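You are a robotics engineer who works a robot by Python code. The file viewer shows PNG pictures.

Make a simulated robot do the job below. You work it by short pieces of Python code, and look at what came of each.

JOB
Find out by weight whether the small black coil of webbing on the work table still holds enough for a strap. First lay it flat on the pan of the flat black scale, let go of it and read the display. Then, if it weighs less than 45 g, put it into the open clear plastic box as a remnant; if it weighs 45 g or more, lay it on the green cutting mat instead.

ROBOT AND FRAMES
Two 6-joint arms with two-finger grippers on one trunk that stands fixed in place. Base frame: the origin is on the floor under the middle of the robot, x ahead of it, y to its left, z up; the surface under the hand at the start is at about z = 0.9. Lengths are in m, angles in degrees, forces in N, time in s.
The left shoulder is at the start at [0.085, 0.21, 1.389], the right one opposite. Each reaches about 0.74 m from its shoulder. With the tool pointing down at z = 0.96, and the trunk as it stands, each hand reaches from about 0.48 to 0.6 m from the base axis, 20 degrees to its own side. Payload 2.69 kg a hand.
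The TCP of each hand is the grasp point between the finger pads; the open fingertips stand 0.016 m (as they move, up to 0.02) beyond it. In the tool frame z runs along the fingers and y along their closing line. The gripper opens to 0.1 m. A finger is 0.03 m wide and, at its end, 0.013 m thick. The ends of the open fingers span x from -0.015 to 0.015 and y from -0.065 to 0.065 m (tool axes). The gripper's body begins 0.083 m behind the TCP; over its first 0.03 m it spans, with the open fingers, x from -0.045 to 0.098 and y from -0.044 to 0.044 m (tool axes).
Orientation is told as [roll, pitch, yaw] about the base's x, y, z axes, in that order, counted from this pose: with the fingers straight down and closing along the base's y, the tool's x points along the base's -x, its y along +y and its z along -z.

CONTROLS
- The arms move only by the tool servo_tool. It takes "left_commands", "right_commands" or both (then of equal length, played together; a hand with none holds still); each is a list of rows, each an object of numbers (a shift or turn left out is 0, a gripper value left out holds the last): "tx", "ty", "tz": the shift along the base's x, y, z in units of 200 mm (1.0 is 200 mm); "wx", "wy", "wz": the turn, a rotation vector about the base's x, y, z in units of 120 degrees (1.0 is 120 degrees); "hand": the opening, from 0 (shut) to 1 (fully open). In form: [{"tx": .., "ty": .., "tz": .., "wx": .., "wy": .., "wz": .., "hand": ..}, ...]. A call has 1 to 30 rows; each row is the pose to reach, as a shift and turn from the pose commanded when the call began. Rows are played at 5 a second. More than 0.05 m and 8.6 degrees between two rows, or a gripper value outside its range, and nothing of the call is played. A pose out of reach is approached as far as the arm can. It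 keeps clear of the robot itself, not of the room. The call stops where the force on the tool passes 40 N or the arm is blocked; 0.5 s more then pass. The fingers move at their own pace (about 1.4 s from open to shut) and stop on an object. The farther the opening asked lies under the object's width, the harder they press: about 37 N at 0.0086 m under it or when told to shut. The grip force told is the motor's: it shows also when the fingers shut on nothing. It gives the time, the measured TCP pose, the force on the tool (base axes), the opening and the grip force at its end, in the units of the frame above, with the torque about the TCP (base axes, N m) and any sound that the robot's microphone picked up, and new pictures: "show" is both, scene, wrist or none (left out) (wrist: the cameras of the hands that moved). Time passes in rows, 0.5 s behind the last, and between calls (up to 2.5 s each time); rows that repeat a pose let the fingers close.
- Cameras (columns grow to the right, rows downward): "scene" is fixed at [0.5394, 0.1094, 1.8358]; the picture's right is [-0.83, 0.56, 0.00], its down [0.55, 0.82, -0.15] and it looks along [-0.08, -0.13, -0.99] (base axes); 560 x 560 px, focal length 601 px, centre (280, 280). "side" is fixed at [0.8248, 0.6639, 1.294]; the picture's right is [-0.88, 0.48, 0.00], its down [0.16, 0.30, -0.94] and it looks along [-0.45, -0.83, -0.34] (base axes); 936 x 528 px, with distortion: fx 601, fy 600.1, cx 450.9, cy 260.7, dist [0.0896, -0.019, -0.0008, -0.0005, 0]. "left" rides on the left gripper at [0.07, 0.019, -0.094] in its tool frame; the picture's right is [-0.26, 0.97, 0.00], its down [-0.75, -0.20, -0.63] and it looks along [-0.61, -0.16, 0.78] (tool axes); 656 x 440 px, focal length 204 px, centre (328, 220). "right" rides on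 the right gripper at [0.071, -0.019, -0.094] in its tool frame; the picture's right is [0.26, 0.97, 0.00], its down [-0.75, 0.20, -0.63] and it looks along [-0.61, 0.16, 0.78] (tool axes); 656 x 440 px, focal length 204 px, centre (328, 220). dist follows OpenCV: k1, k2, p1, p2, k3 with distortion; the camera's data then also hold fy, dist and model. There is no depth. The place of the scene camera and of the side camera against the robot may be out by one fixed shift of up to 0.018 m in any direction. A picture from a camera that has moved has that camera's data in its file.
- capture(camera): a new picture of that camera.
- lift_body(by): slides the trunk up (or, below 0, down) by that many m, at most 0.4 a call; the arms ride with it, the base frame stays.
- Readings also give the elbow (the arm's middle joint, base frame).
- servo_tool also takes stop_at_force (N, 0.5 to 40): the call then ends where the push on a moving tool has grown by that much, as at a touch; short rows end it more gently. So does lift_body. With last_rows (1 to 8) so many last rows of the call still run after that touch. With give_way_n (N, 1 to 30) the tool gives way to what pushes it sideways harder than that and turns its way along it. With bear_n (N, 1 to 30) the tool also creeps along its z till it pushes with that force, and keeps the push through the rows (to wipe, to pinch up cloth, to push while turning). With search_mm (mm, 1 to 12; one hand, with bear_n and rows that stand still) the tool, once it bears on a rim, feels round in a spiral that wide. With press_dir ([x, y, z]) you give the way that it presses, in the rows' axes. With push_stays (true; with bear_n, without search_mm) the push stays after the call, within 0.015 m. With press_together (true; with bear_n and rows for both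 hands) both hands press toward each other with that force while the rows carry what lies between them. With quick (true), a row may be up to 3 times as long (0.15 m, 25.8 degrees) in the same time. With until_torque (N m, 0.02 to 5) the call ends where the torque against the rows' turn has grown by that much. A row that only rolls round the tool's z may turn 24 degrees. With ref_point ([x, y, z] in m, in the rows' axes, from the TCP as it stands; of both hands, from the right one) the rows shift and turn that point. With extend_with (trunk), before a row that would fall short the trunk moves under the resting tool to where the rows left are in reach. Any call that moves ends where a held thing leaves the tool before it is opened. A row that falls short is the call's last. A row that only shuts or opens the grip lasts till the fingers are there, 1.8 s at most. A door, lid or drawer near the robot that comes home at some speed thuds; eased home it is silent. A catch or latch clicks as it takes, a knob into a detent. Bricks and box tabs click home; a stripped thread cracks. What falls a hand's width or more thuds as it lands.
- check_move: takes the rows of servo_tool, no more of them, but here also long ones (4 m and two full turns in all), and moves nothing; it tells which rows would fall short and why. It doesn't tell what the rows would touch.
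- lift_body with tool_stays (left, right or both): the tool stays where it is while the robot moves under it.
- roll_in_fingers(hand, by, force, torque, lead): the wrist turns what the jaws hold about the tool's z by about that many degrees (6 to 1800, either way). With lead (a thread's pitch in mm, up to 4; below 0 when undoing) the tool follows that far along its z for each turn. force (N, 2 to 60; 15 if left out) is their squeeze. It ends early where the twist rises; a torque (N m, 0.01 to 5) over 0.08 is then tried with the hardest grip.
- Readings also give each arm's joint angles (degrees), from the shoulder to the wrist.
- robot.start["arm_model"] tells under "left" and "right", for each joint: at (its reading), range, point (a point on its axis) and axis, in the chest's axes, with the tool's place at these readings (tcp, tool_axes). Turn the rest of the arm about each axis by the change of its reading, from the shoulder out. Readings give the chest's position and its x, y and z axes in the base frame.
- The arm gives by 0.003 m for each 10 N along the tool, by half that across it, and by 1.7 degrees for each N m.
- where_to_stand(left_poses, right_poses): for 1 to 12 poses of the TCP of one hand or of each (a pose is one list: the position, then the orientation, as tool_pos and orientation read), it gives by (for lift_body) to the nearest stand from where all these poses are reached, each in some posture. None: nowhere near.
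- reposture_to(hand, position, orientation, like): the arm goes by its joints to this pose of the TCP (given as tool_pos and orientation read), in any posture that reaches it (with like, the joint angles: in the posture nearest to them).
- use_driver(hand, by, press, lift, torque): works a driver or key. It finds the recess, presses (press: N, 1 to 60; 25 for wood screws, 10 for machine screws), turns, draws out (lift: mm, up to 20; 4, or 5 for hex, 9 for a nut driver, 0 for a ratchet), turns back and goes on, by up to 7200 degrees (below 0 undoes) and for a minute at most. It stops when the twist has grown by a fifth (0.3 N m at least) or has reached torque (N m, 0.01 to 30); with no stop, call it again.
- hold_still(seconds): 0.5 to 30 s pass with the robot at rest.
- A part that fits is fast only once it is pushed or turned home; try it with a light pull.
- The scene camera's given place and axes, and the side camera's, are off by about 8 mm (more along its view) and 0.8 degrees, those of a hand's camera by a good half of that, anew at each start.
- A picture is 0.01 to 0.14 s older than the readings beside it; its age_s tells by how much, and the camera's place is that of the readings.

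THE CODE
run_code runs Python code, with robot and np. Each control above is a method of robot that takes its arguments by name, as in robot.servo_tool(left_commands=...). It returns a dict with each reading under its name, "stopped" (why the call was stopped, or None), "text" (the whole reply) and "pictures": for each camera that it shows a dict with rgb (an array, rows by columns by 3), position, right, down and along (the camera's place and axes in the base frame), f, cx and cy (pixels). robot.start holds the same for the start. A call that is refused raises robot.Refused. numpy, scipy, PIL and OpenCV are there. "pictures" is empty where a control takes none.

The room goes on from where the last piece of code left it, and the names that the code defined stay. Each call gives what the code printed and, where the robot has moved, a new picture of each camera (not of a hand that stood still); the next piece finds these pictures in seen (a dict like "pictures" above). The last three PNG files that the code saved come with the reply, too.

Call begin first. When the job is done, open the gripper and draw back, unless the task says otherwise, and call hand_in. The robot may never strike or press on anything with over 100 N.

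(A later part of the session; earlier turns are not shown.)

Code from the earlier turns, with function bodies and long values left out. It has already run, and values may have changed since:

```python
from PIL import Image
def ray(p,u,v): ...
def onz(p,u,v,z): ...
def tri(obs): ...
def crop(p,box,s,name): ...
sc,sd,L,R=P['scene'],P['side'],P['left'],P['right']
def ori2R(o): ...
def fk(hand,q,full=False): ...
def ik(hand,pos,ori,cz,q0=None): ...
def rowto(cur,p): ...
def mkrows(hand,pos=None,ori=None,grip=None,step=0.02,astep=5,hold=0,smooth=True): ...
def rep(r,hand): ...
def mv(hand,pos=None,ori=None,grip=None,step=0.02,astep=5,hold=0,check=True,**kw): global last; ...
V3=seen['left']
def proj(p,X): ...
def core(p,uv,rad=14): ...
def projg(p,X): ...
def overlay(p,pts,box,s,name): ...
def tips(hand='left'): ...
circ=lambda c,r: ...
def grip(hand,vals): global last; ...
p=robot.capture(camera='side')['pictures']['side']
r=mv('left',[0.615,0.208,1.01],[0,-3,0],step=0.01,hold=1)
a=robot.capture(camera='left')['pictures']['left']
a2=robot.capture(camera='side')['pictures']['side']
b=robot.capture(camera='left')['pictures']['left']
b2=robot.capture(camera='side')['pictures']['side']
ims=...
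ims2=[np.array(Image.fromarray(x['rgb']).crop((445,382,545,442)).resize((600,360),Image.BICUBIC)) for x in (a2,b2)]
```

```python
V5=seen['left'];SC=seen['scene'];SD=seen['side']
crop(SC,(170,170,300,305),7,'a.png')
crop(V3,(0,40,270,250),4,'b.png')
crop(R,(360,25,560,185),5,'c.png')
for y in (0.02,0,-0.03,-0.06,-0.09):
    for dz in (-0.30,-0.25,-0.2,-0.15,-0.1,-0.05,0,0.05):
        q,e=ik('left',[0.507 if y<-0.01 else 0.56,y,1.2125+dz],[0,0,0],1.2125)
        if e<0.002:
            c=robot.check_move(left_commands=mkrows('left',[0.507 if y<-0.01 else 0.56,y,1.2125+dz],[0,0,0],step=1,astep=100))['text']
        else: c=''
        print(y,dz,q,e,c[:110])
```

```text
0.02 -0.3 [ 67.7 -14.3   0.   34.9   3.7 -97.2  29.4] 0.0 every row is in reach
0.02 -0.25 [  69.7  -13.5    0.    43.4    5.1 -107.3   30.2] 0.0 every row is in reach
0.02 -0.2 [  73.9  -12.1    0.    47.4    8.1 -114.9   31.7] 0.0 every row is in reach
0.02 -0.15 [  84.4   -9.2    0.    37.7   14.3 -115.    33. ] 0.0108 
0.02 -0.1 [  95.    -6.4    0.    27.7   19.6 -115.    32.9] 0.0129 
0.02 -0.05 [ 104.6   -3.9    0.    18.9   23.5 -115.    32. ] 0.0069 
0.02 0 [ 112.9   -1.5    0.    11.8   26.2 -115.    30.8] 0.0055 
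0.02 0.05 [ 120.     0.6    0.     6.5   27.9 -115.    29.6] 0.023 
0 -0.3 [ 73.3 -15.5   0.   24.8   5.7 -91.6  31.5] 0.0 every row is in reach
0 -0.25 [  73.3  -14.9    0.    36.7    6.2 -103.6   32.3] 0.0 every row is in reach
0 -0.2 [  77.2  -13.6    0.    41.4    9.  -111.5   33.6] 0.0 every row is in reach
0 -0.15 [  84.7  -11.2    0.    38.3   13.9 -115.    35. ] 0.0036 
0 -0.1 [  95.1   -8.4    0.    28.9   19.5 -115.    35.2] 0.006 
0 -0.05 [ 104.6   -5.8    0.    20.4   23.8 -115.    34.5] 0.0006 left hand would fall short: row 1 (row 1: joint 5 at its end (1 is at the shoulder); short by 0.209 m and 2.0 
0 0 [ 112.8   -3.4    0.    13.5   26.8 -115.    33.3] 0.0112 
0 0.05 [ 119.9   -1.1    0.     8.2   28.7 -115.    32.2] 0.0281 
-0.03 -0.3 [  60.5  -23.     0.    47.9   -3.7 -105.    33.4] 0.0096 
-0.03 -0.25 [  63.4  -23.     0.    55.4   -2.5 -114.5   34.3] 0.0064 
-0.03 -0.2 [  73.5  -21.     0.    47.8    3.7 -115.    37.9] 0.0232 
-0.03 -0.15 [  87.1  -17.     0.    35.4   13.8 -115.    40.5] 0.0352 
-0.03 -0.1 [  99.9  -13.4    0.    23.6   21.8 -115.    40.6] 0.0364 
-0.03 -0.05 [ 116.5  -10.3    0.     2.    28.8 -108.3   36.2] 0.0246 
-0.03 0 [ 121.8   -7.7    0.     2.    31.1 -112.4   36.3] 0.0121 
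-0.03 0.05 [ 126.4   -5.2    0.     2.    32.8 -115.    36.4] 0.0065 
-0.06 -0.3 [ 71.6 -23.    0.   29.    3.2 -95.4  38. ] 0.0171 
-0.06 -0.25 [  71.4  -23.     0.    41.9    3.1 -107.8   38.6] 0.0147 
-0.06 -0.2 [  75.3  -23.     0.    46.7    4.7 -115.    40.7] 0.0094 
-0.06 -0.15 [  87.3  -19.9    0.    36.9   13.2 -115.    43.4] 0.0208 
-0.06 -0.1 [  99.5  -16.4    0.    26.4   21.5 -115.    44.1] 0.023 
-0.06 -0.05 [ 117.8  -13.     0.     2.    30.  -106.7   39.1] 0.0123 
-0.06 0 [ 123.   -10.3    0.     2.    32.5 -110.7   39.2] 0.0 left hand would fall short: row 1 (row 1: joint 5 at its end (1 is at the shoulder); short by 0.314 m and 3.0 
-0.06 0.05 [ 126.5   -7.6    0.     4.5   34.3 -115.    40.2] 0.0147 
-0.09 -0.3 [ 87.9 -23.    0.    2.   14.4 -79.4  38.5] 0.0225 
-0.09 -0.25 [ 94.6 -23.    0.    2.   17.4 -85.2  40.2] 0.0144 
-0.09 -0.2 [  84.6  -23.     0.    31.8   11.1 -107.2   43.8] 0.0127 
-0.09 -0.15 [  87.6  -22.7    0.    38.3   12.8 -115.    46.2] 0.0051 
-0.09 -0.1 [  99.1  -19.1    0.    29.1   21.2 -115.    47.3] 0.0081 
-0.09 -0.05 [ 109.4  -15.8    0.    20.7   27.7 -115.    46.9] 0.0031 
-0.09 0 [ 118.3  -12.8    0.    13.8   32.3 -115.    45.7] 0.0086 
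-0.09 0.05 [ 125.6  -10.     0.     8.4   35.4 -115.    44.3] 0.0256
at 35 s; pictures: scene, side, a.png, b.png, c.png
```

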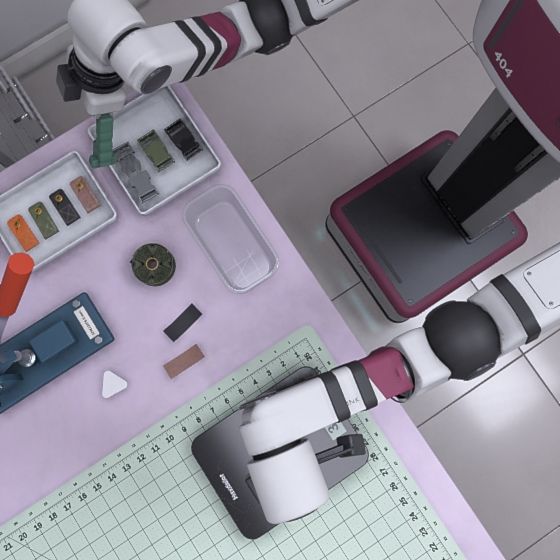

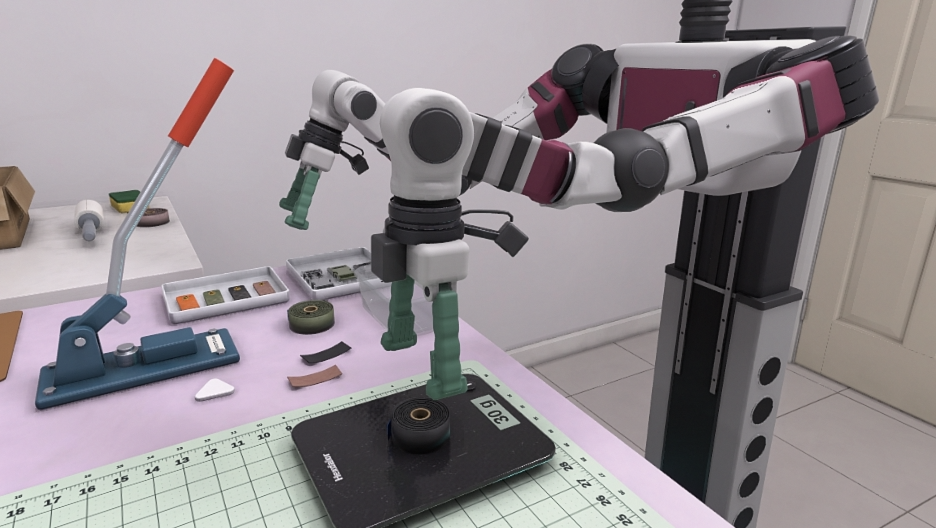

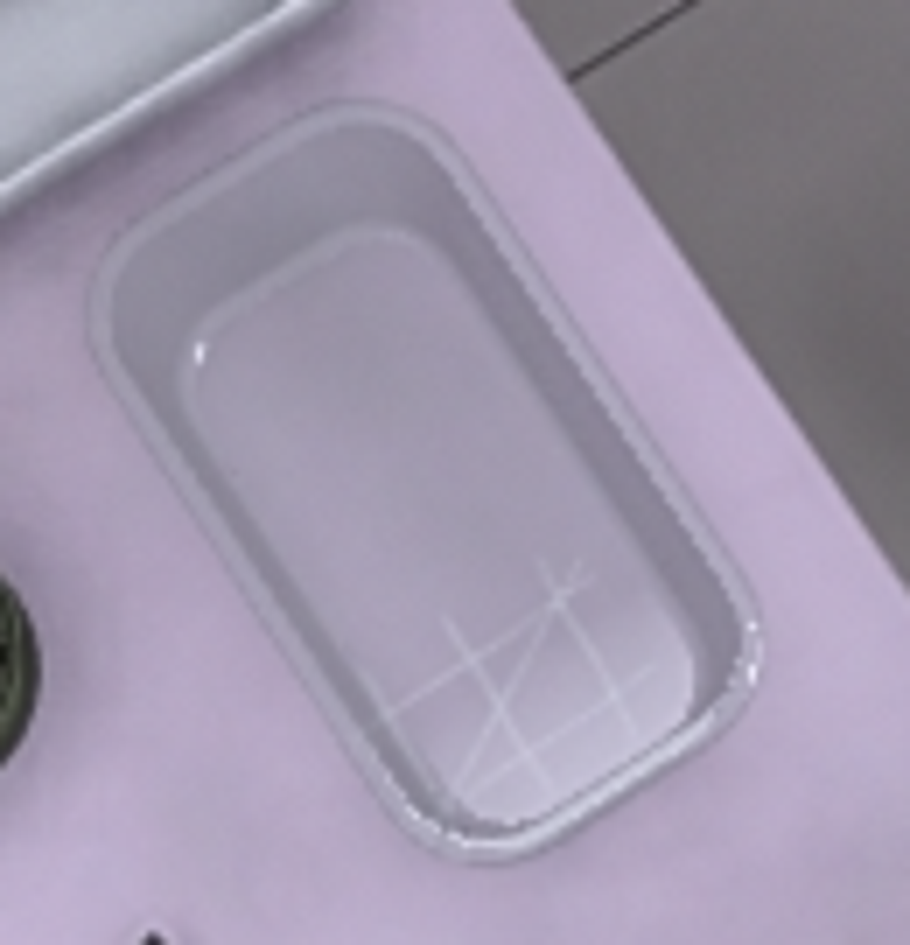

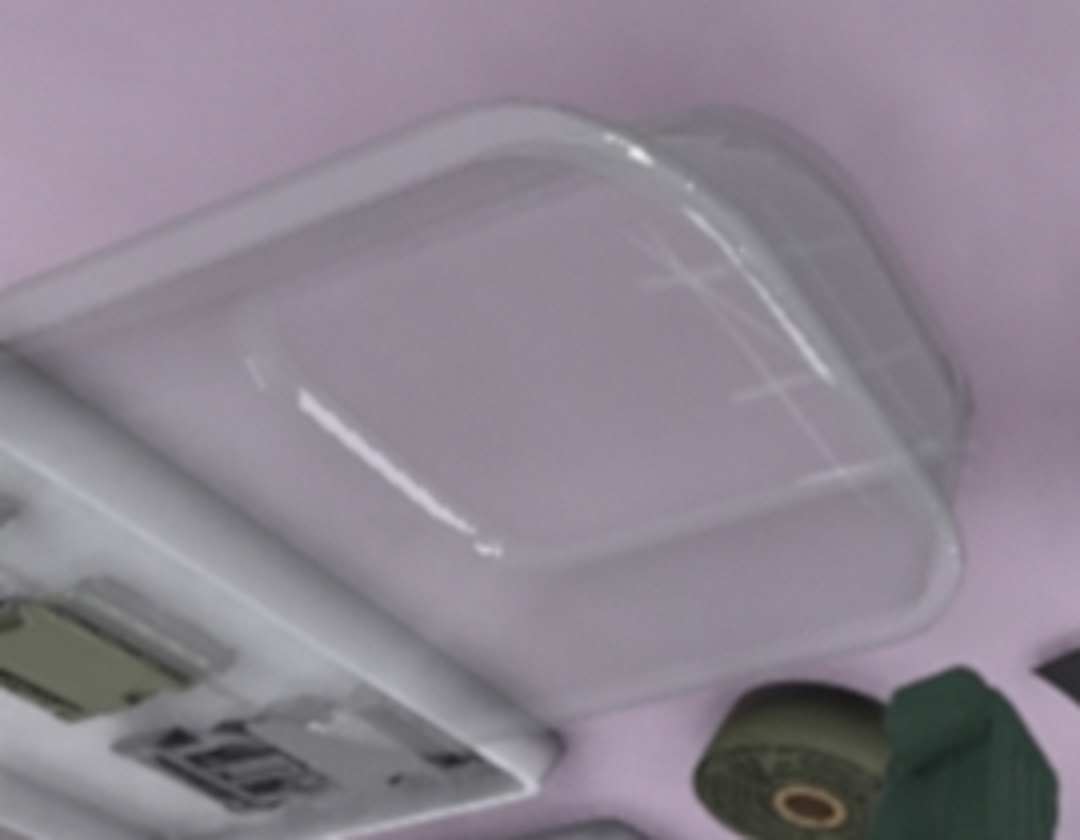

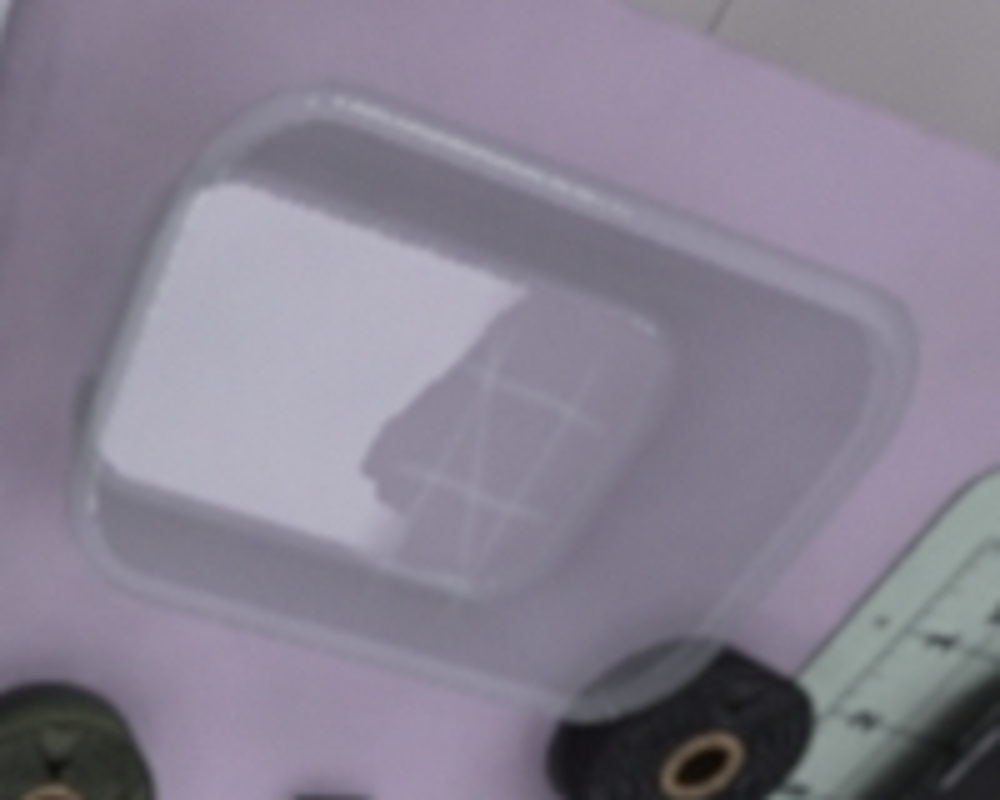

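```python
def chk(hand,pos,ori):
    rows=mkrows(hand,pos,ori,step=1,astep=100)
    return robot.check_move(**{hand+'_commands':rows})['text']
cz=1.2125
print('RIGHT box')
for pit in (0,-5):
  for dz in (-0.45,-0.4,-0.35,-0.3,-0.27,-0.25):
    p=[0.507,-0.097,cz+dz];q,e=ik('right',p,[0,pit,0],cz)
    print(pit,dz,q,e,chk('right',p,[0,pit,0])[:110])
print('relay')
for pit,x in ((-3,0.575),(-5,0.585),(-7,0.59)):
  for dz in (-0.33,-0.29,-0.25,-0.2):
    p=[x,0,cz+dz];q,e=ik('right',p,[0,pit,0],cz)
    print(pit,x,dz,q,e,'|R',chk('right',p,[0,pit,0])[:100],'|L',chk('left',p,[0,pit,0])[:100])
```

```text
RIGHT box
0 -0.45 [ 42.  -12.4   0.   45.1  -5.4 -85.   19.8] 0.0 every row is in reach
0 -0.4 [ 40.9 -13.3   0.   59.   -6.4 -97.9  18.6] 0.0 every row is in reach
0 -0.35 [  42.6  -13.6    0.    68.3   -6.4 -108.7   18.3] 0.0 right hand would fall short: row 1 (row 1: the arm would meet the robot's body; short by 0.006 m and 1.0 degre
0 -0.3 [  46.6  -13.2    0.    71.5   -5.4 -115.    19.2] 0.0126 right hand would fall short: row 1 (row 1: joint 5 at its end (1 is at the shoulder); short by 0.203 m and 20.
0 -0.27 [  50.7  -12.3    0.    68.5   -3.9 -115.    20.7] 0.0324 right hand would fall short: row 1 (row 1: joint 5 at its end (1 is at the shoulder); short by 0.206 m and 21.
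0 -0.25 [  54.3  -11.3    0.    65.2   -1.9 -115.    21.9] 0.0449 right hand would fall short: row 1 (row 1: joint 5 at its end (1 is at the shoulder); short by 0.208 m and 22.
-5 -0.45 [ 36.7 -14.1   0.   53.  -10.  -83.5  18.7] 0.0 right hand would fall short: row 1 (row 1: the arm would meet the robot's body; short by 0.029 m and 2.0 degre
-5 -0.4 [ 36.6 -15.2   0.   65.1 -10.9 -95.5  17. ] 0.0 right hand would fall short: row 1 (row 1: the arm would meet the robot's body; short by 0.036 m and 3.0 degre
-5 -0.35 [  38.8  -15.6    0.    73.8  -11.  -106.    16.2] 0.0 right hand would fall short: row 1 (row 1: the arm would meet the robot's body; short by 0.031 m and 2.0 degre
-5 -0.3 [  42.7  -15.4    0.    79.5  -10.4 -115.    16.5] 0.0027 right hand would fall short: row 1 (row 1: joint 5 at its end (1 is at the shoulder); short by 0.191 m and 16.
-5 -0.27 [  45.4  -15.4    0.    78.4  -10.7 -115.    17.3] 0.0233 right hand would fall short: row 1 (row 1: joint 5 at its end (1 is at the shoulder); short by 0.202 m and 18.
-5 -0.25 [  47.5  -15.2    0.    77.3  -10.5 -115.    18. ] 0.0366 right hand would fall short: row 1 (row 1: joint 5 at its end (1 is at the shoulder); short by 0.202 m and 18.
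relay
-3 0.575 -0.33 [ 75.9 -15.6   0.   12.2   5.5 -78.   31.1] 0.0069 |R right hand would fall short: row 1 (row 1: the arm is stretched; short by 0.011 m and 1.0 degrees; t |L left hand would fall short: row 1 (row 1: the arm is stretched; short by 0.02 m and 0.0 degrees; the
-3 0.575 -0.29 [ 76.7 -14.9   0.   20.2   6.1 -87.3  31.4] 0.0 |R every row is in reach |L every row is in reach
-3 0.575 -0.25 [ 75.5 -14.4   0.   32.    5.8 -98.2  31.9] 0.0 |R every row is in reach |L every row is in reach
-3 0.575 -0.2 [  78.9  -13.1    0.    37.3    8.2 -106.4   32.8] 0.0 |R right hand would fall short: row 1 (row 1: joint 5 at its end (1 is at the shoulder); short by 0.26  |L every row is in reach
-5 0.585 -0.33 [ 75.9 -15.4   0.   12.    4.5 -75.8  31.2] 0.0093 |R right hand would fall short: row 1 (row 1: the arm is stretched; short by 0.016 m and 1.0 degrees; t |L left hand would fall short: row 1 (row 1: the arm is stretched; short by 0.029 m and 0.0 degrees; th
-5 0.585 -0.29 [ 80.4 -14.5   0.   12.6   7.1 -81.1  31.2] 0.0013 |R right hand would fall short: row 1 (row 1: the arm is stretched; short by 0.004 m and 0.0 degrees; a |L every row is in reach
-5 0.585 -0.25 [ 77.3 -14.    0.   28.1   5.7 -94.1  31.7] 0.0 |R every row is in reach |L every row is in reach
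-5 0.585 -0.2 [  80.3  -12.7    0.    34.2    7.8 -102.8   32.4] 0.0 |R right hand would fall short: row 1 (row 1: joint 5 at its end (1 is at the shoulder); short by 0.248 |L every row is in reach
-7 0.59 -0.33 [ 75.7 -15.6   0.   11.8   3.3 -73.9  31.6] 0.008 |R right hand would fall short: row 1 (row 1: the arm is stretched; short by 0.013 m and 1.0 degrees; t |L left hand would fall short: row 1 (row 1: the arm is stretched; short by 0.025 m and 0.0 degrees; th
-7 0.59 -0.29 [ 79.6 -14.6   0.   13.6   5.6 -79.9  31.5] 0.0 |R every row is in reach |L every row is in reach
-7 0.59 -0.25 [ 76.  -14.3   0.   30.1   4.  -93.4  31.6] 0.0 |R every row is in reach |L every row is in reach
-7 0.59 -0.2 [  79.3  -13.     0.    35.8    6.2 -101.8   32.2] 0.0 |R right hand would fall short: row 1 (row 1: joint 5 at its end (1 is at the shoulder); short by 0.223 |L every row is in reach
at 35 s; pictures: scene, side
```

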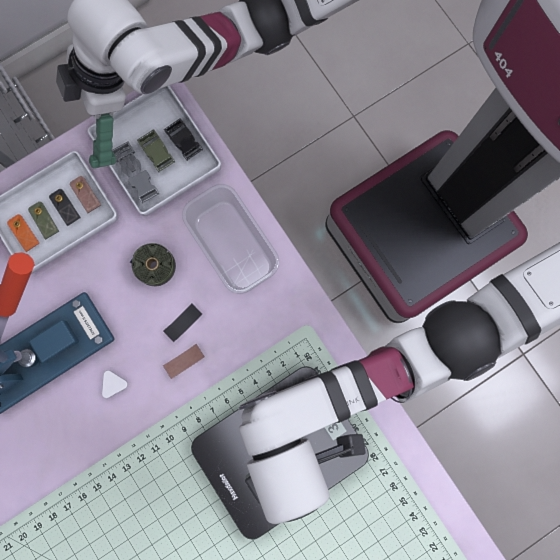

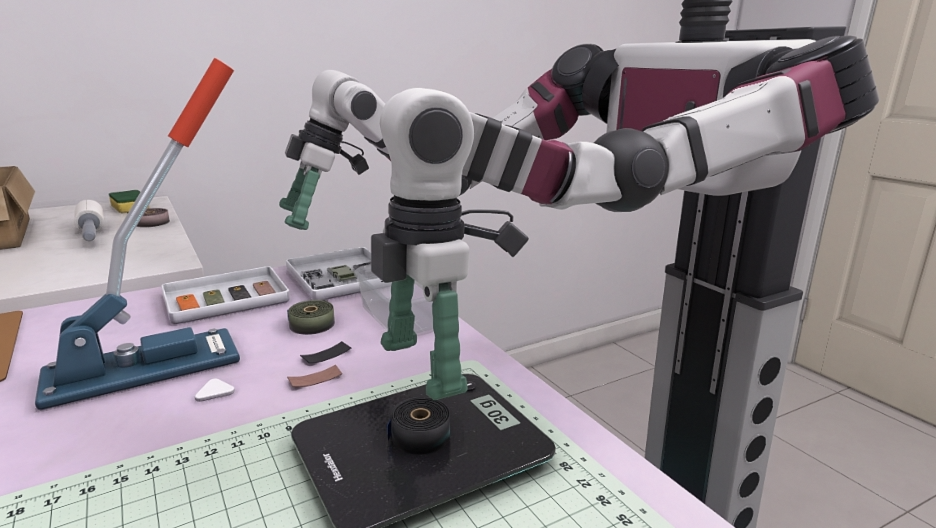

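```python
c=core(V5,(330,172),16);print(c,onz(V5,*c,0.9211+0.0186))
c3=core(V3,(323,163));print('ref',onz(V3,*c3,0.9211),'gripped at 0.568,0.0456')
r=mv('left',[0.621,0.208,0.975],[0,-3,0],step=0.01,hold=1)
r=mv('left',[0.621,0.208,0.943],[0,-3,0],step=0.005,hold=2,stop_at_force=3,show='wrist')
print(core(r['pictures']['left'],(328,220),20))
```

```text
(329.5621385574341, 171.59940433502197) [0.6262 0.2073 0.9397]
ref [0.572  0.0433 0.9211] gripped at 0.568,0.0456
stop None | t 36.2 | pos [0.6221, 0.2094, 0.974] ori [0.0, -2.8, 0.0] F [0.0, -0.2, -0.1] w 0.0817 gf 0.1 q [71.6, 9.5, 0.0, 33.6, 14.5, -99.9, 10.7] chest [0.0004, -0.0003, 1.2125]
["left joints allow a turn about the tool's z of: [180.0, -160.0]"]
stop None | t 38.2 | pos [0.6207, 0.2063, 0.9422] ori [0.0, -3.6, -0.1] F [-0.4, 0.4, 0.5] w 0.0817 gf 0.1 q [69.2, 8.2, 0.0, 31.7, 13.2, -95.0, 10.6] chest [0.0002, -0.0003, 1.2125]
["left joints allow a turn about the tool's z of: [180.0, -160.0]"]
(332.1837844848633, 221.39944076538086)
at 38 s; pictures: scene, left, side
```

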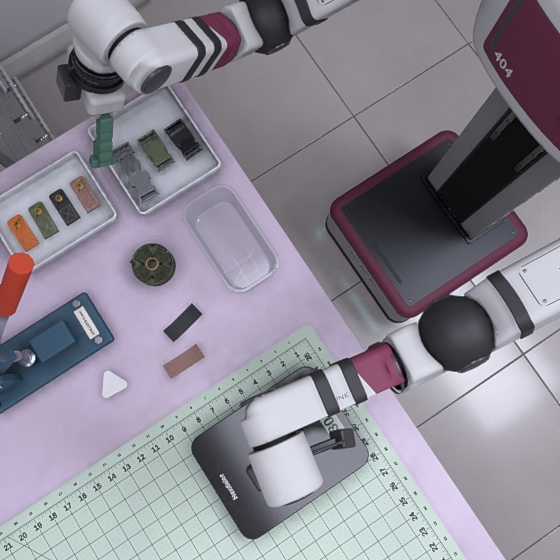

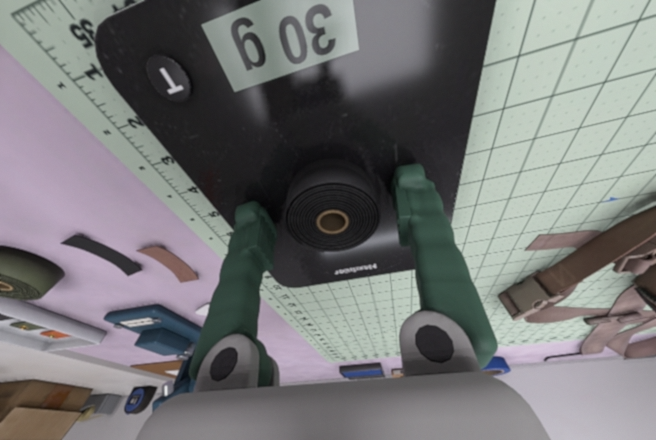

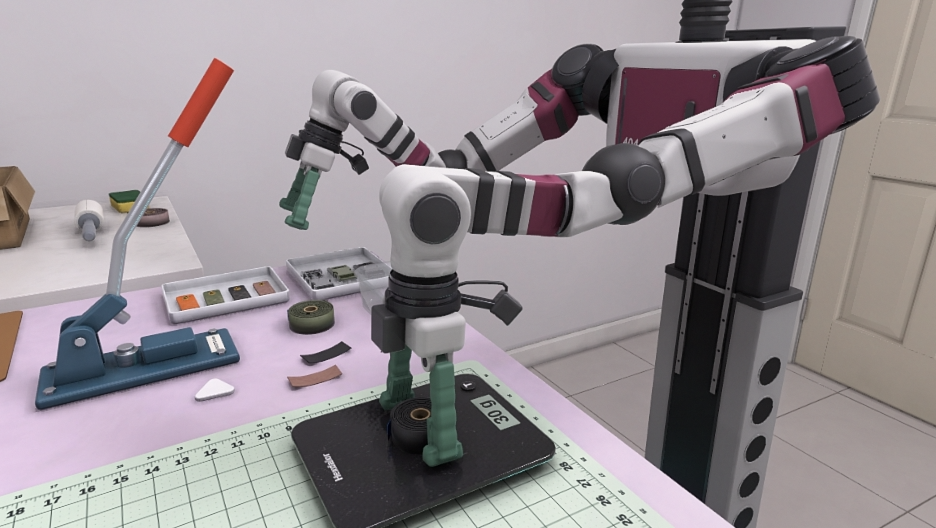

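```python
r=mv('left',[0.622,0.2085,0.9425],[0,-3.5,0],hold=1)
r=grip('left',[0.7,0.62,0.57,0.52,0.52,0.52])
r=mv('left',[0.62,0.206,0.985],[0,-3.5,0],step=0.008,hold=1)
if r and 0.055<r['left_width']<0.06 and not r['stopped']:
    r=mv('left',[0.582,0.05,0.985],[0,-3.5,0],step=0.015,hold=2)
off=np.array([0.568,0.0456,0.925])-onz(sc,250,337.2,0.925);print('scene offset',off)
def Z(u,v): return (170+(u+.5)/7-.5,170+(v+.5)/7-.5)
rim=[(105,365),(390,810),(455,150),(745,590),(130,228),(310,112),(540,850),(725,727),(440,852),(480,864)]
for h in (0.955,0.965):
    print(h,[(onz(SC,*Z(*a),h)+off)[:2] for a in rim])
print('floor',[(onz(SC,*Z(*a),0.902)+off)[:2] for a in [(190,410),(440,790),(445,255),(690,650),(215,310),(335,235),(540,815),(680,722)]])
print('strip',[(onz(SC,u,v,0.902)+off)[:2] for u,v in ((192,303.5),(202,314),(197,344),(204.5,357))])
```

```text
stop None | t 38.7 | pos [0.6217, 0.2093, 0.9441] ori [-0.1, -3.6, -0.1] F [-0.1, -0.6, -0.2] w 0.0817 gf 0.1 q [69.9, 8.6, 0.0, 30.4, 13.5, -94.3, 10.1] chest [0.0003, -0.0003, 1.2125]
["left joints allow a turn about the tool's z of: [180.0, -160.0]"]
stop None | t 41.1 | pos [0.622, 0.2096, 0.9439] ori [0.0, -3.3, 0.4] F [0.6, -0.7, -0.2] w 0.0576 gf 18.6 q [70.3, 8.6, 0.0, 29.3, 13.6, -93.8, 10.5] chest [0.0003, -0.0003, 1.2125]
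stop None | t 42.7 | pos [0.6182, 0.2043, 0.9843] ori [0.0, -3.4, -0.2] F [0.8, 0.3, -0.4] w 0.0576 gf 18.9 q [70.6, 9.3, 0.0, 38.6, 14.3, -103.2, 11.8] chest [0.0002, -0.0004, 1.2125]
["left joints allow a turn about the tool's z of: [180.0, -160.0]"]
stop None | t 45.4 | pos [0.5844, 0.0504, 0.9874] ori [0.0, -3.4, -0.1] F [0.2, -0.7, -0.4] w 0.0576 gf 18.6 q [71.1, -9.0, 0.0, 45.4, 6.2, -107.9, 27.2] chest [0.0004, -0.0004, 1.2125]
["left joints allow a turn about the tool's z of: [200.0, -140.0]"]
scene offset [0.0203 0.0052 0.    ]
0.955 [array([ 0.554 , -0.1517]), array([ 0.5559, -0.0365]), array([ 0.4653, -0.1498]), array([ 0.4672, -0.0341]), array([ 0.5332, -0.1743]), array([ 0.4868, -0.1745]), array([ 0.5342, -0.0117]), array([ 0.4872, -0.0118]), array([ 0.552 , -0.0231]), array([ 0.5464, -0.0163])]
0.965 [array([ 0.5541, -0.1486]), array([ 0.5559, -0.0348]), array([ 0.4664, -0.1468]), array([ 0.4682, -0.0324]), array([ 0.5335, -0.171 ]), array([ 0.4876, -0.1712]), array([ 0.5345, -0.0103]), array([ 0.488 , -0.0104]), array([ 0.5521, -0.0215]), array([ 0.5466, -0.0148])]
floor [array([ 0.5433, -0.148 ]), array([ 0.5439, -0.0431]), array([ 0.4752, -0.1462]), array([ 0.4796, -0.0385]), array([ 0.5259, -0.1646]), array([ 0.4935, -0.1642]), array([ 0.5284, -0.0259]), array([ 0.4906, -0.026 ])]
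strip [array([ 0.6146, -0.0505]), array([ 0.6105, -0.0279]), array([0.6421, 0.007 ]), array([0.6432, 0.0302])]
at 45 s; pictures: scene, left, side
```

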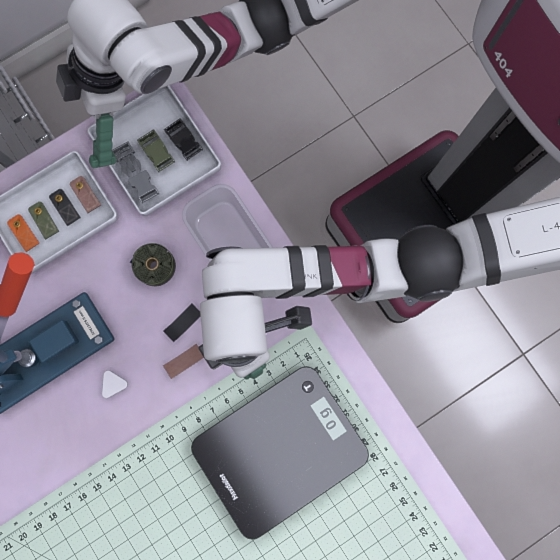

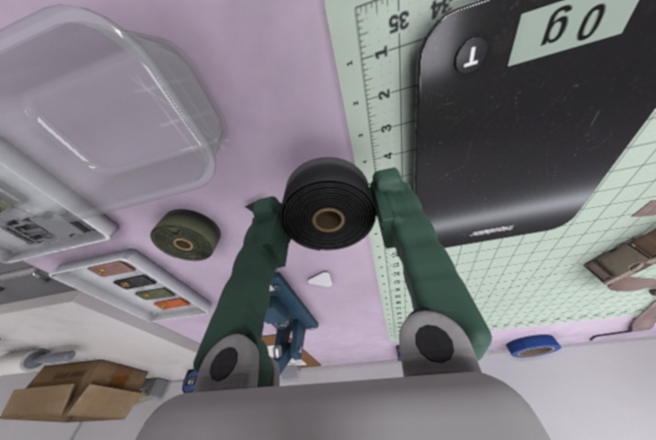

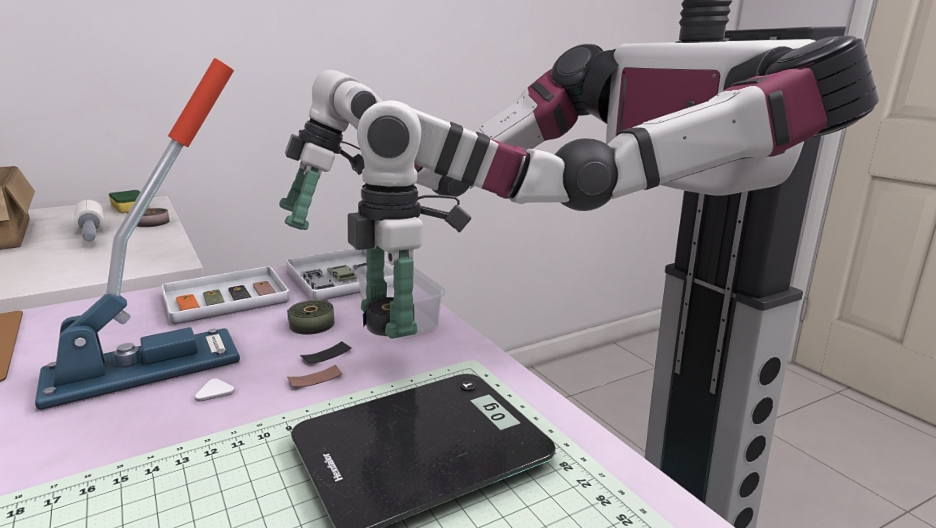

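```python
last=robot.lift_body(by=-0.02,tool_stays='left');rep(last,'left');rep(last,'right')
for z in (0.92,0.95,0.985):
    print(z,'L',chk('left',[0.582,0.006,z],[0,-3.5,0])[:100],'| R',chk('right',[0.582,0.006,z],[0,-5,0])[:100],ik('right',[0.582,0.006,z],[0,-5,0],last['chest position'][2]))
r=mv('left',[0.583,0.007,0.98],[0,-3.5,0],step=0.008,hold=2)
```

```text
stop None | t 46.5 | pos [0.5839, 0.0507, 0.9873] ori [0.0, -3.4, -0.2] F [0.5, 0.1, -1.5] w 0.0576 gf 18.3 q [72.7, -8.5, 0.0, 46.7, 7.2, -110.7, 27.6] chest [0.0006, -0.0005, 1.193]
stop None | t 46.5 | pos [0.5889, -0.3307, 1.0011] ori [0.2, -24.9, -9.8] F [-0.5, -0.7, 0.2] w 0.1 gf 0.0 q [46.1, 24.6, 0.0, 88.0, 19.7, -108.7, 20.0] chest [0.0006, -0.0005, 1.193]
0.92 L every row is in reach | R right hand would fall short: row 1 (row 1: the arm would meet the other arm; short by 0.107 m and 6. (array([ 77.8, -15.1,   0. ,  21.9,   5.5, -88.3,  32.2]), np.float64(0.0))
0.95 L every row is in reach | R right hand would fall short: row 1 (row 1: the arm would meet the other arm; short by 0.122 m and 7. (array([ 77.4, -14.6,   0. ,  29.8,   5.5, -95.9,  32.4]), np.float64(0.0))
0.985 L every row is in reach | R right hand would fall short: row 1 (row 1: joint 5 at its end (1 is at the shoulder); short by 0.248 (array([  79.6,  -13.7,    0. ,   34. ,    7.1, -101.9,   32.9]), np.float64(0.0))
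stop None | t 48.2 | pos [0.5848, 0.0064, 0.9798] ori [0.0, -3.4, -0.2] F [-0.1, 0.4, -0.1] w 0.0576 gf 19.1 q [80.0, -12.1, 0.0, 31.6, 8.6, -101.4, 31.4] chest [0.001, -0.0007, 1.193]
["left joints allow a turn about the tool's z of: [200.0, -140.0]"]
at 48 s; pictures: scene, right, left, side
```

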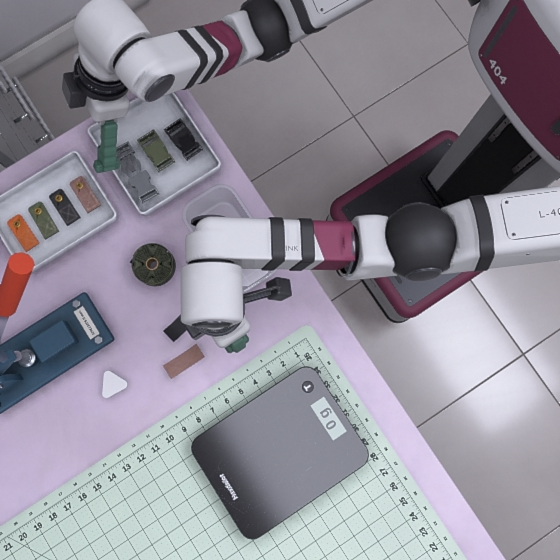

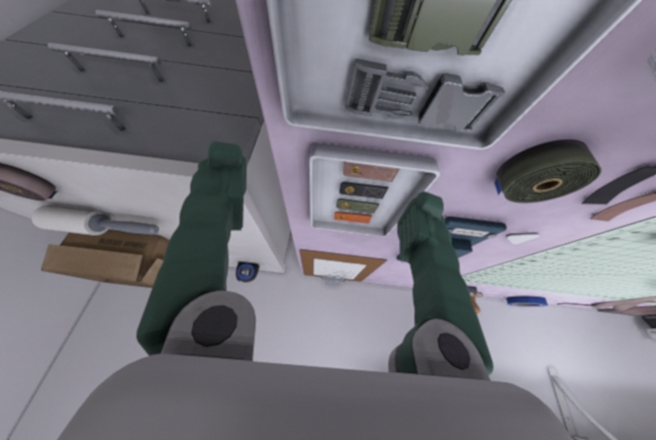

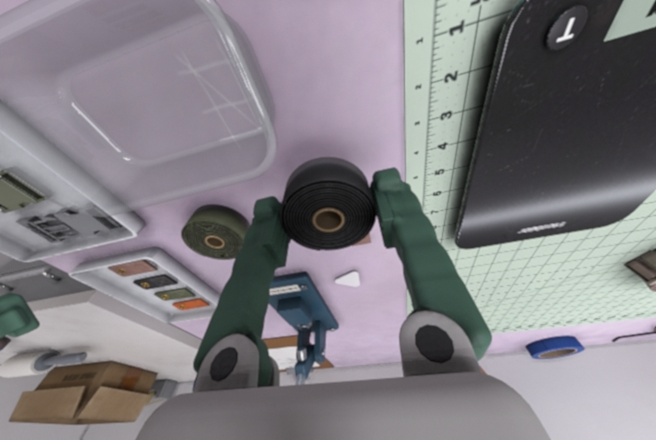

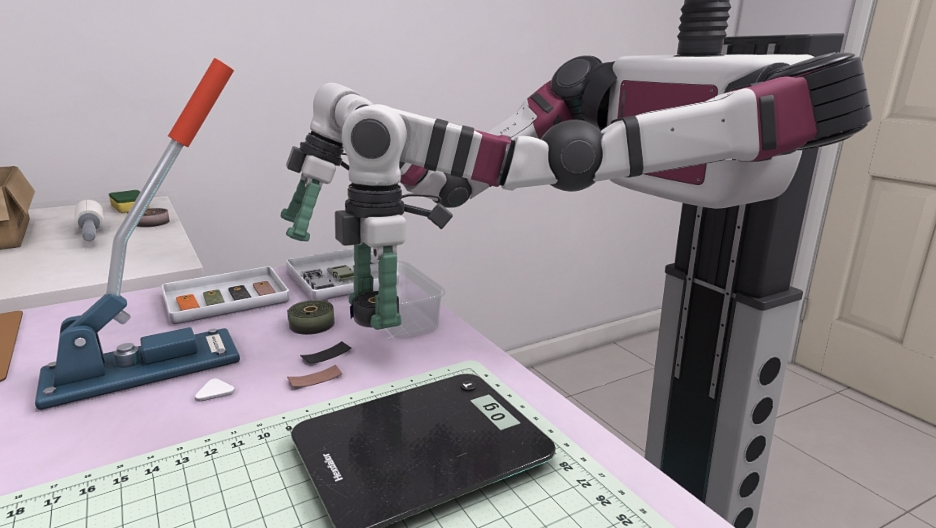

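```python
V6=seen['left']
def rrect(cx,cy,hx,hy,r,z,yaw=0):
    pts=[]
    for sx,sy,a0 in ((1,1,0),(-1,1,90),(-1,-1,180),(1,-1,270)):
        for a in np.radians(np.linspace(a0,a0+90,6)):
            pts.append([sx*(hx-r)+r*np.cos(a),sy*(hy-r)+r*np.sin(a)])
    pts=np.array(pts);out=[]
    for i in range(len(pts)):
        a,b=pts[i],pts[(i+1)%len(pts)];n=max(1,int(np.linalg.norm(b-a)/0.008))
        out+= [a+(b-a)*k/n for k in range(n)]
    out=np.array(out);c,s=np.cos(np.radians(yaw)),np.sin(np.radians(yaw))
    return [np.array([cx+c*x-s*y,cy+s*x+c*y,z]) for x,y in out]
dL=np.array([0.004,-0.002,-0.003])
pts=[p+dL for p in rrect(0.5105,-0.092,0.0445,0.081,0.023,0.96,-1)]
overlay(V6,pts,(0,0,400,280),3,'a.png')
overlay(V3,pts,(0,40,270,250),4,'b.png')
```

```text
at 48 s; pictures: a.png, b.png
```

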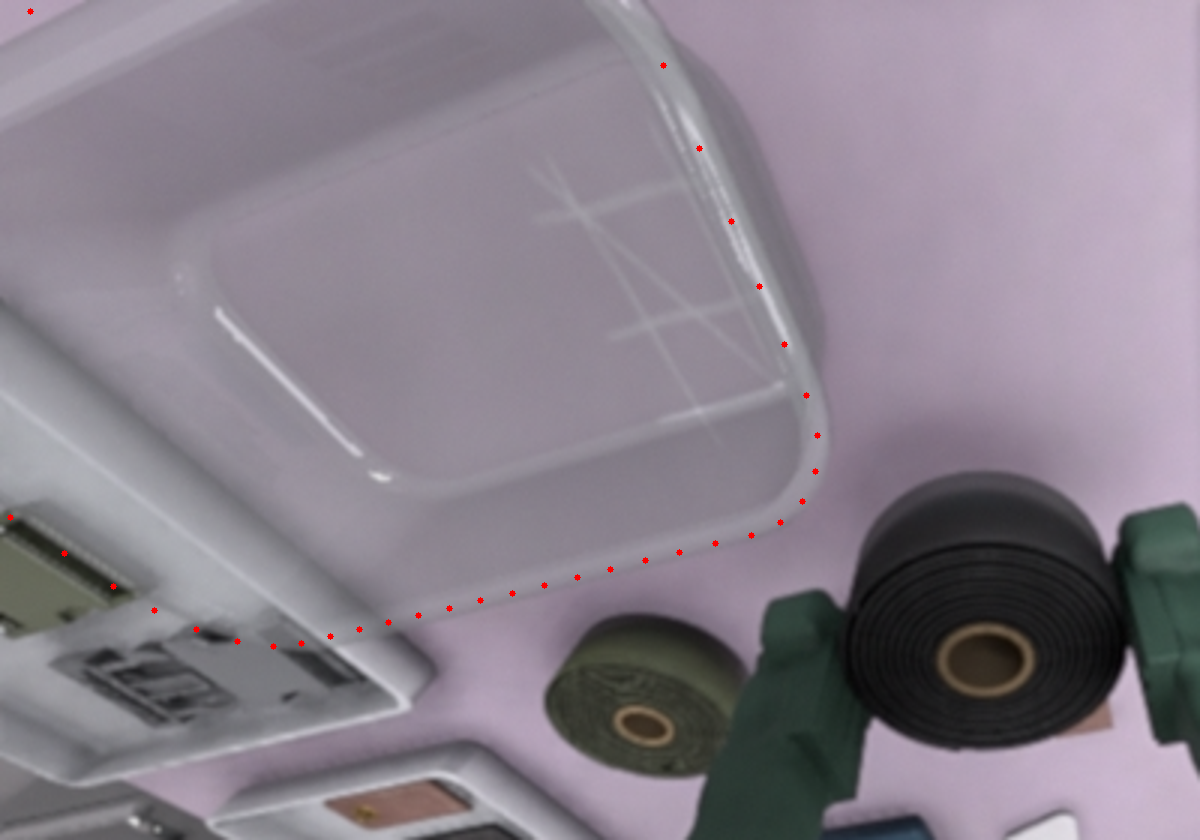

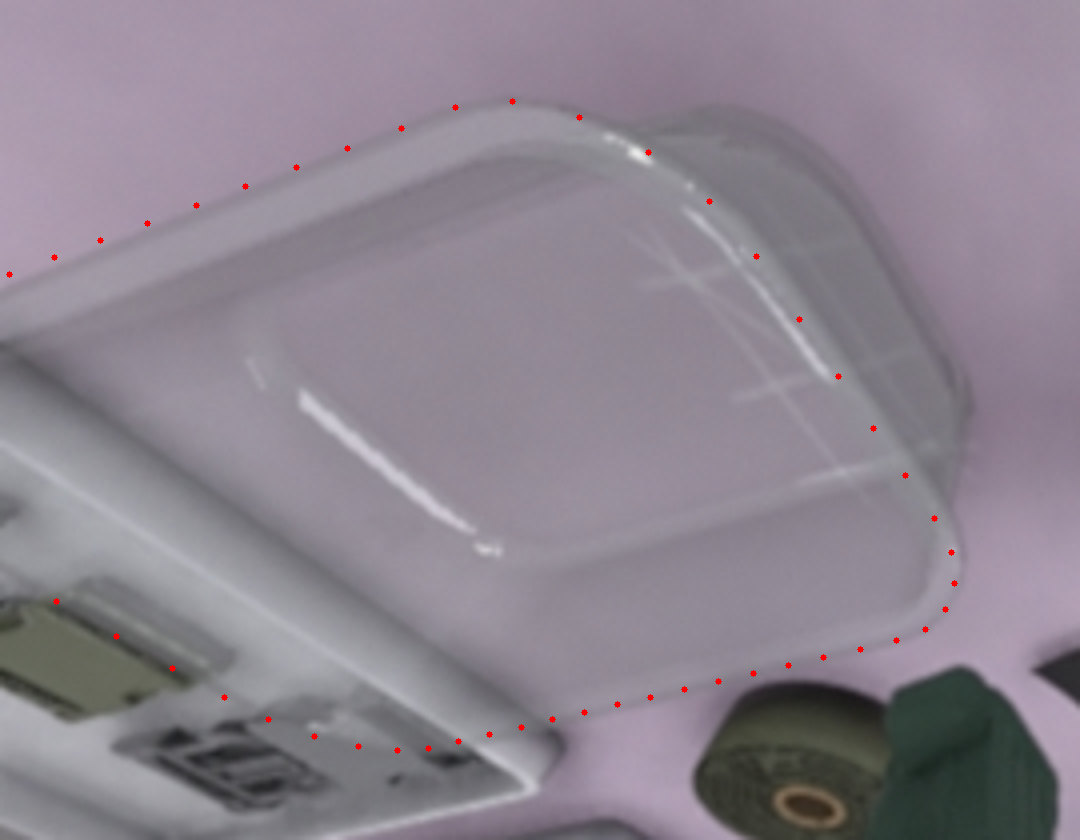

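```python
r=mv('left',[0.583,0.006,0.934],[0,-3.4,0],step=0.005,hold=1,stop_at_force=3)
if r and not r['stopped']:
    rows=[{'tz':-0.001*i/0.2} for i in range(1,15)]
    print(robot.check_move(left_commands=rows)['text'])
    r=robot.servo_tool(left_commands=rows,stop_at_force=2.5);last=r;rep(r,'left')
```

```text
stop None | t 50.9 | pos [0.5813, 0.0072, 0.9331] ori [0.2, -3.3, 0.3] F [-0.6, 0.6, 0.1] w 0.0576 gf 18.6 q [76.8, -13.5, 0.0, 26.9, 6.5, -94.0, 31.4] chest [0.001, -0.0006, 1.193]
["left joints allow a turn about the tool's z of: [200.0, -140.0]"]
every row is in reach
stop stopped in row 13 (left hand): the force on the tool changed by as much as was asked; the commanded pose now lies on the row's line, as far along as the tool got | t 54.1 | pos [0.5811, 0.0072, 0.9217] ori [0.1, -3.4, 0.5] F [1.0, 0.0, 0.2] w 0.0576 gf 18.8 q [76.2, -13.6, 0.0, 25.6, 6.1, -92.2, 31.2] chest [0.0008, -0.0006, 1.193]
at 54 s; pictures: scene, left, side
```

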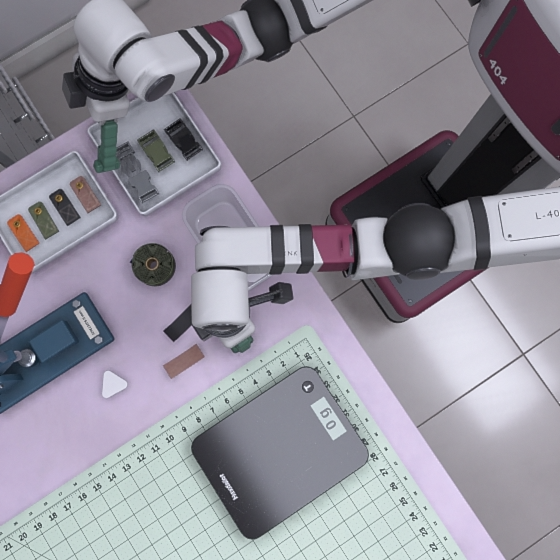

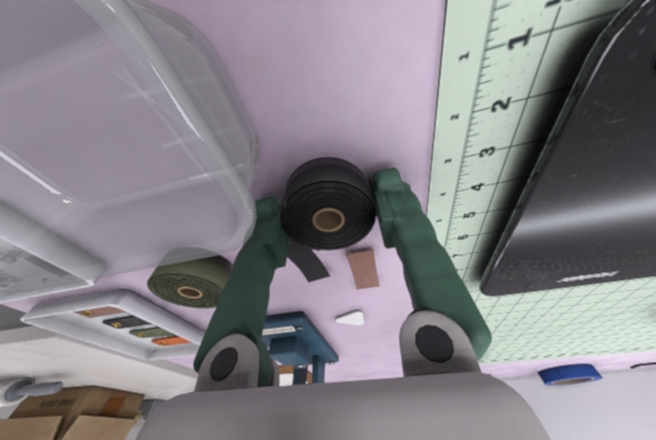

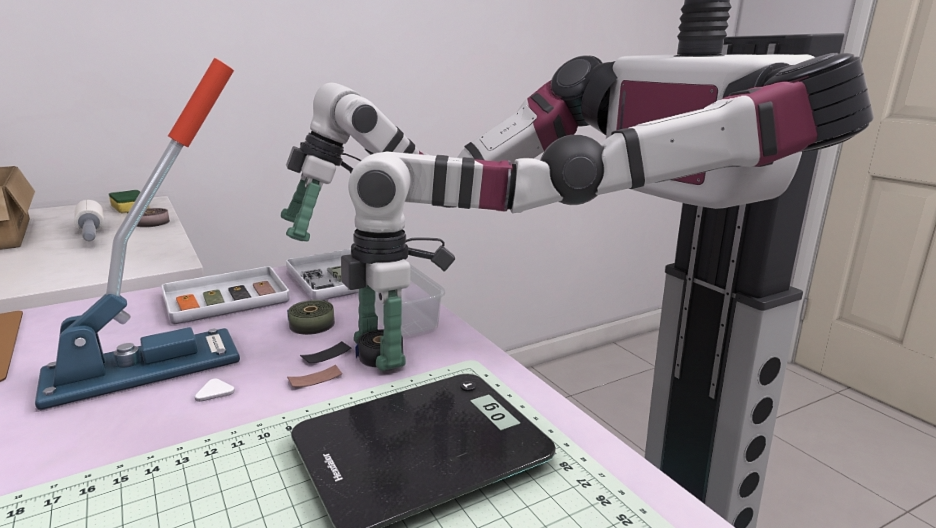

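```python
r=grip('left',[0.58,0.64,0.74,0.74])
r=mv('left',[0.582,0.008,0.995],[0,-3.4,0],step=0.008,hold=1,show='wrist')
V7=r['pictures']['left']
c=core(V7,proj(V7,[0.585,0.005,0.921]),16);print(c,onz(V7,*c,0.9211)-dL)
r=mv('left',[0.61,0.25,1.005],[0,-12,0],step=0.02,hold=1)
```

```text
stop None | t 55.4 | pos [0.5811, 0.0074, 0.9216] ori [0.1, -3.4, 0.6] F [0.2, 0.1, -0.1] w 0.0739 gf 0.1 q [76.0, -13.7, 0.0, 26.0, 6.0, -92.4, 31.2] chest [0.001, -0.0007, 1.193]
stop None | t 57.8 | pos [0.5815, 0.0068, 0.9948] ori [0.1, -3.3, 0.1] F [0.2, -0.3, -0.3] w 0.0739 gf 0.0 q [80.1, -11.9, 0.0, 35.2, 8.9, -105.1, 31.9] chest [0.0009, -0.0007, 1.193]
["left joints allow a turn about the tool's z of: [200.0, -140.0]"]
(327.37769889831543, 162.01776695251465) [0.5807 0.0061 0.9241]
stop None | t 59.8 | pos [0.6017, 0.1554, 1.0034] ori [-0.1, -8.7, -0.2] F [0.3, -1.2, 0.1] w 0.0739 gf 0.1 q [65.5, 3.1, 0.0, 61.8, 10.0, -115.2, 18.6] chest [0.001, -0.0007, 1.193]
['left hand out of reach, approached as far as the arm can: row 8 (row 8: joint 5 at its end (1 is at the shoulder); short by 0.012 m and 0.0 degrees)', "left joints allow a turn about the tool's z of: [190.0, -150.0]"]
at 60 s; pictures: scene, left, side
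```

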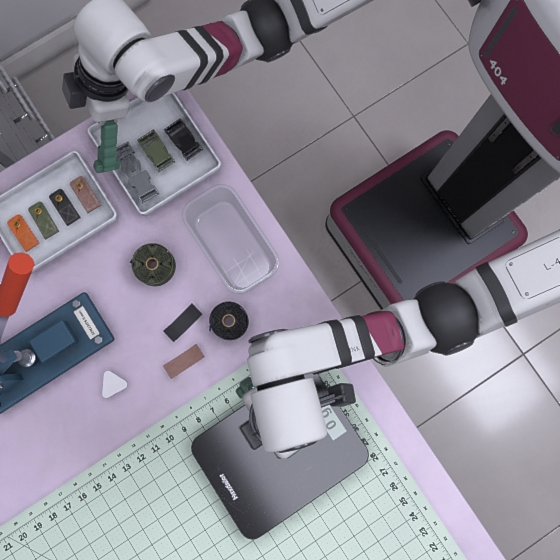

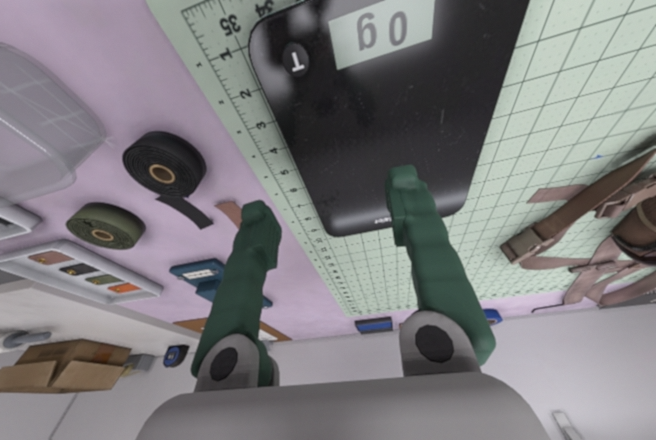

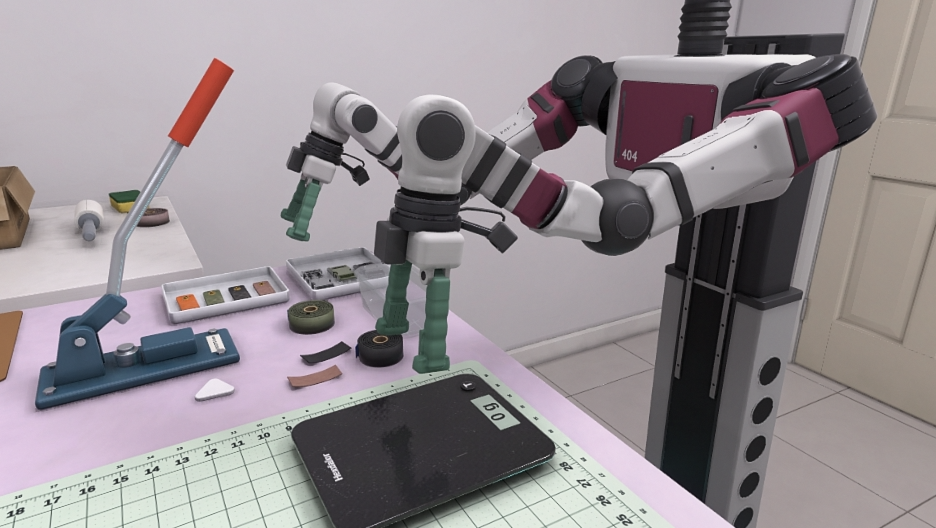

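```python
r=mv('left',[0.63,0.17,1.0],[0,-9,0],step=0.015)
r=mv('left',[0.635,0.28,1.0],[0,-11,0],step=0.02,hold=1)
for p,o in (([0.62,-0.22,0.995],[0,-10,0]),([0.605,-0.09,0.995],[0,-6,0]),([0.581,0.006,0.99],[0,-4,0])):
    r=mv('right',p,o,grip=0.78,step=0.015,astep=3,hold=1)
    if r is None or r['stopped']: break
```

```text
stop None | t 60.8 | pos [0.6295, 0.1711, 0.9988] ori [0.1, -9.0, -0.3] F [-0.2, -0.2, -0.2] w 0.0739 gf 0.0 q [71.1, 6.0, 0.0, 46.8, 11.8, -105.6, 15.8] chest [0.001, -0.0005, 1.193]
["left joints allow a turn about the tool's z of: [180.0, -150.0]"]
stop None | t 62.6 | pos [0.6371, 0.2776, 0.9997] ori [0.1, -11.3, 0.2] F [-0.2, -0.3, 0.8] w 0.0739 gf 0.0 q [68.5, 18.5, 0.0, 45.6, 17.9, -102.2, 6.5] chest [0.001, -0.0008, 1.193]
["left joints allow a turn about the tool's z of: [170.0, -160.0]"]
stop None | t 64.6 | pos [0.6198, -0.2218, 0.9952] ori [0.0, -9.9, -0.1] F [-0.5, -0.2, 0.6] w 0.0778 gf 0.1 q [65.0, 11.5, 0.0, 56.6, 14.4, -109.4, 12.8] chest [0.0011, -0.0002, 1.193]
["right joints allow a turn about the tool's z of: [160.0, -180.0]"]
stop None | t 66.8 | pos [0.6048, -0.0875, 0.9951] ori [-0.2, -6.1, 0.1] F [-0.5, 0.4, -0.1] w 0.0778 gf 0.0 q [72.6, -3.9, 0.0, 47.1, 8.0, -108.9, 23.8] chest [0.0009, -0.0002, 1.193]
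["right joints allow a turn about the tool's z of: [140.0, -190.0]"]
stop None | t 68.6 | pos [0.5798, 0.0051, 0.9923] ori [0.2, -4.1, -0.2] F [-0.1, 0.5, 0.1] w 0.0778 gf 0.0 q [79.9, -13.4, 0.0, 35.4, 8.1, -104.1, 33.1] chest [0.0009, -0.0001, 1.193]
["right joints allow a turn about the tool's z of: [140.0, -200.0]"]
at 69 s; pictures: scene, right, left, side
```

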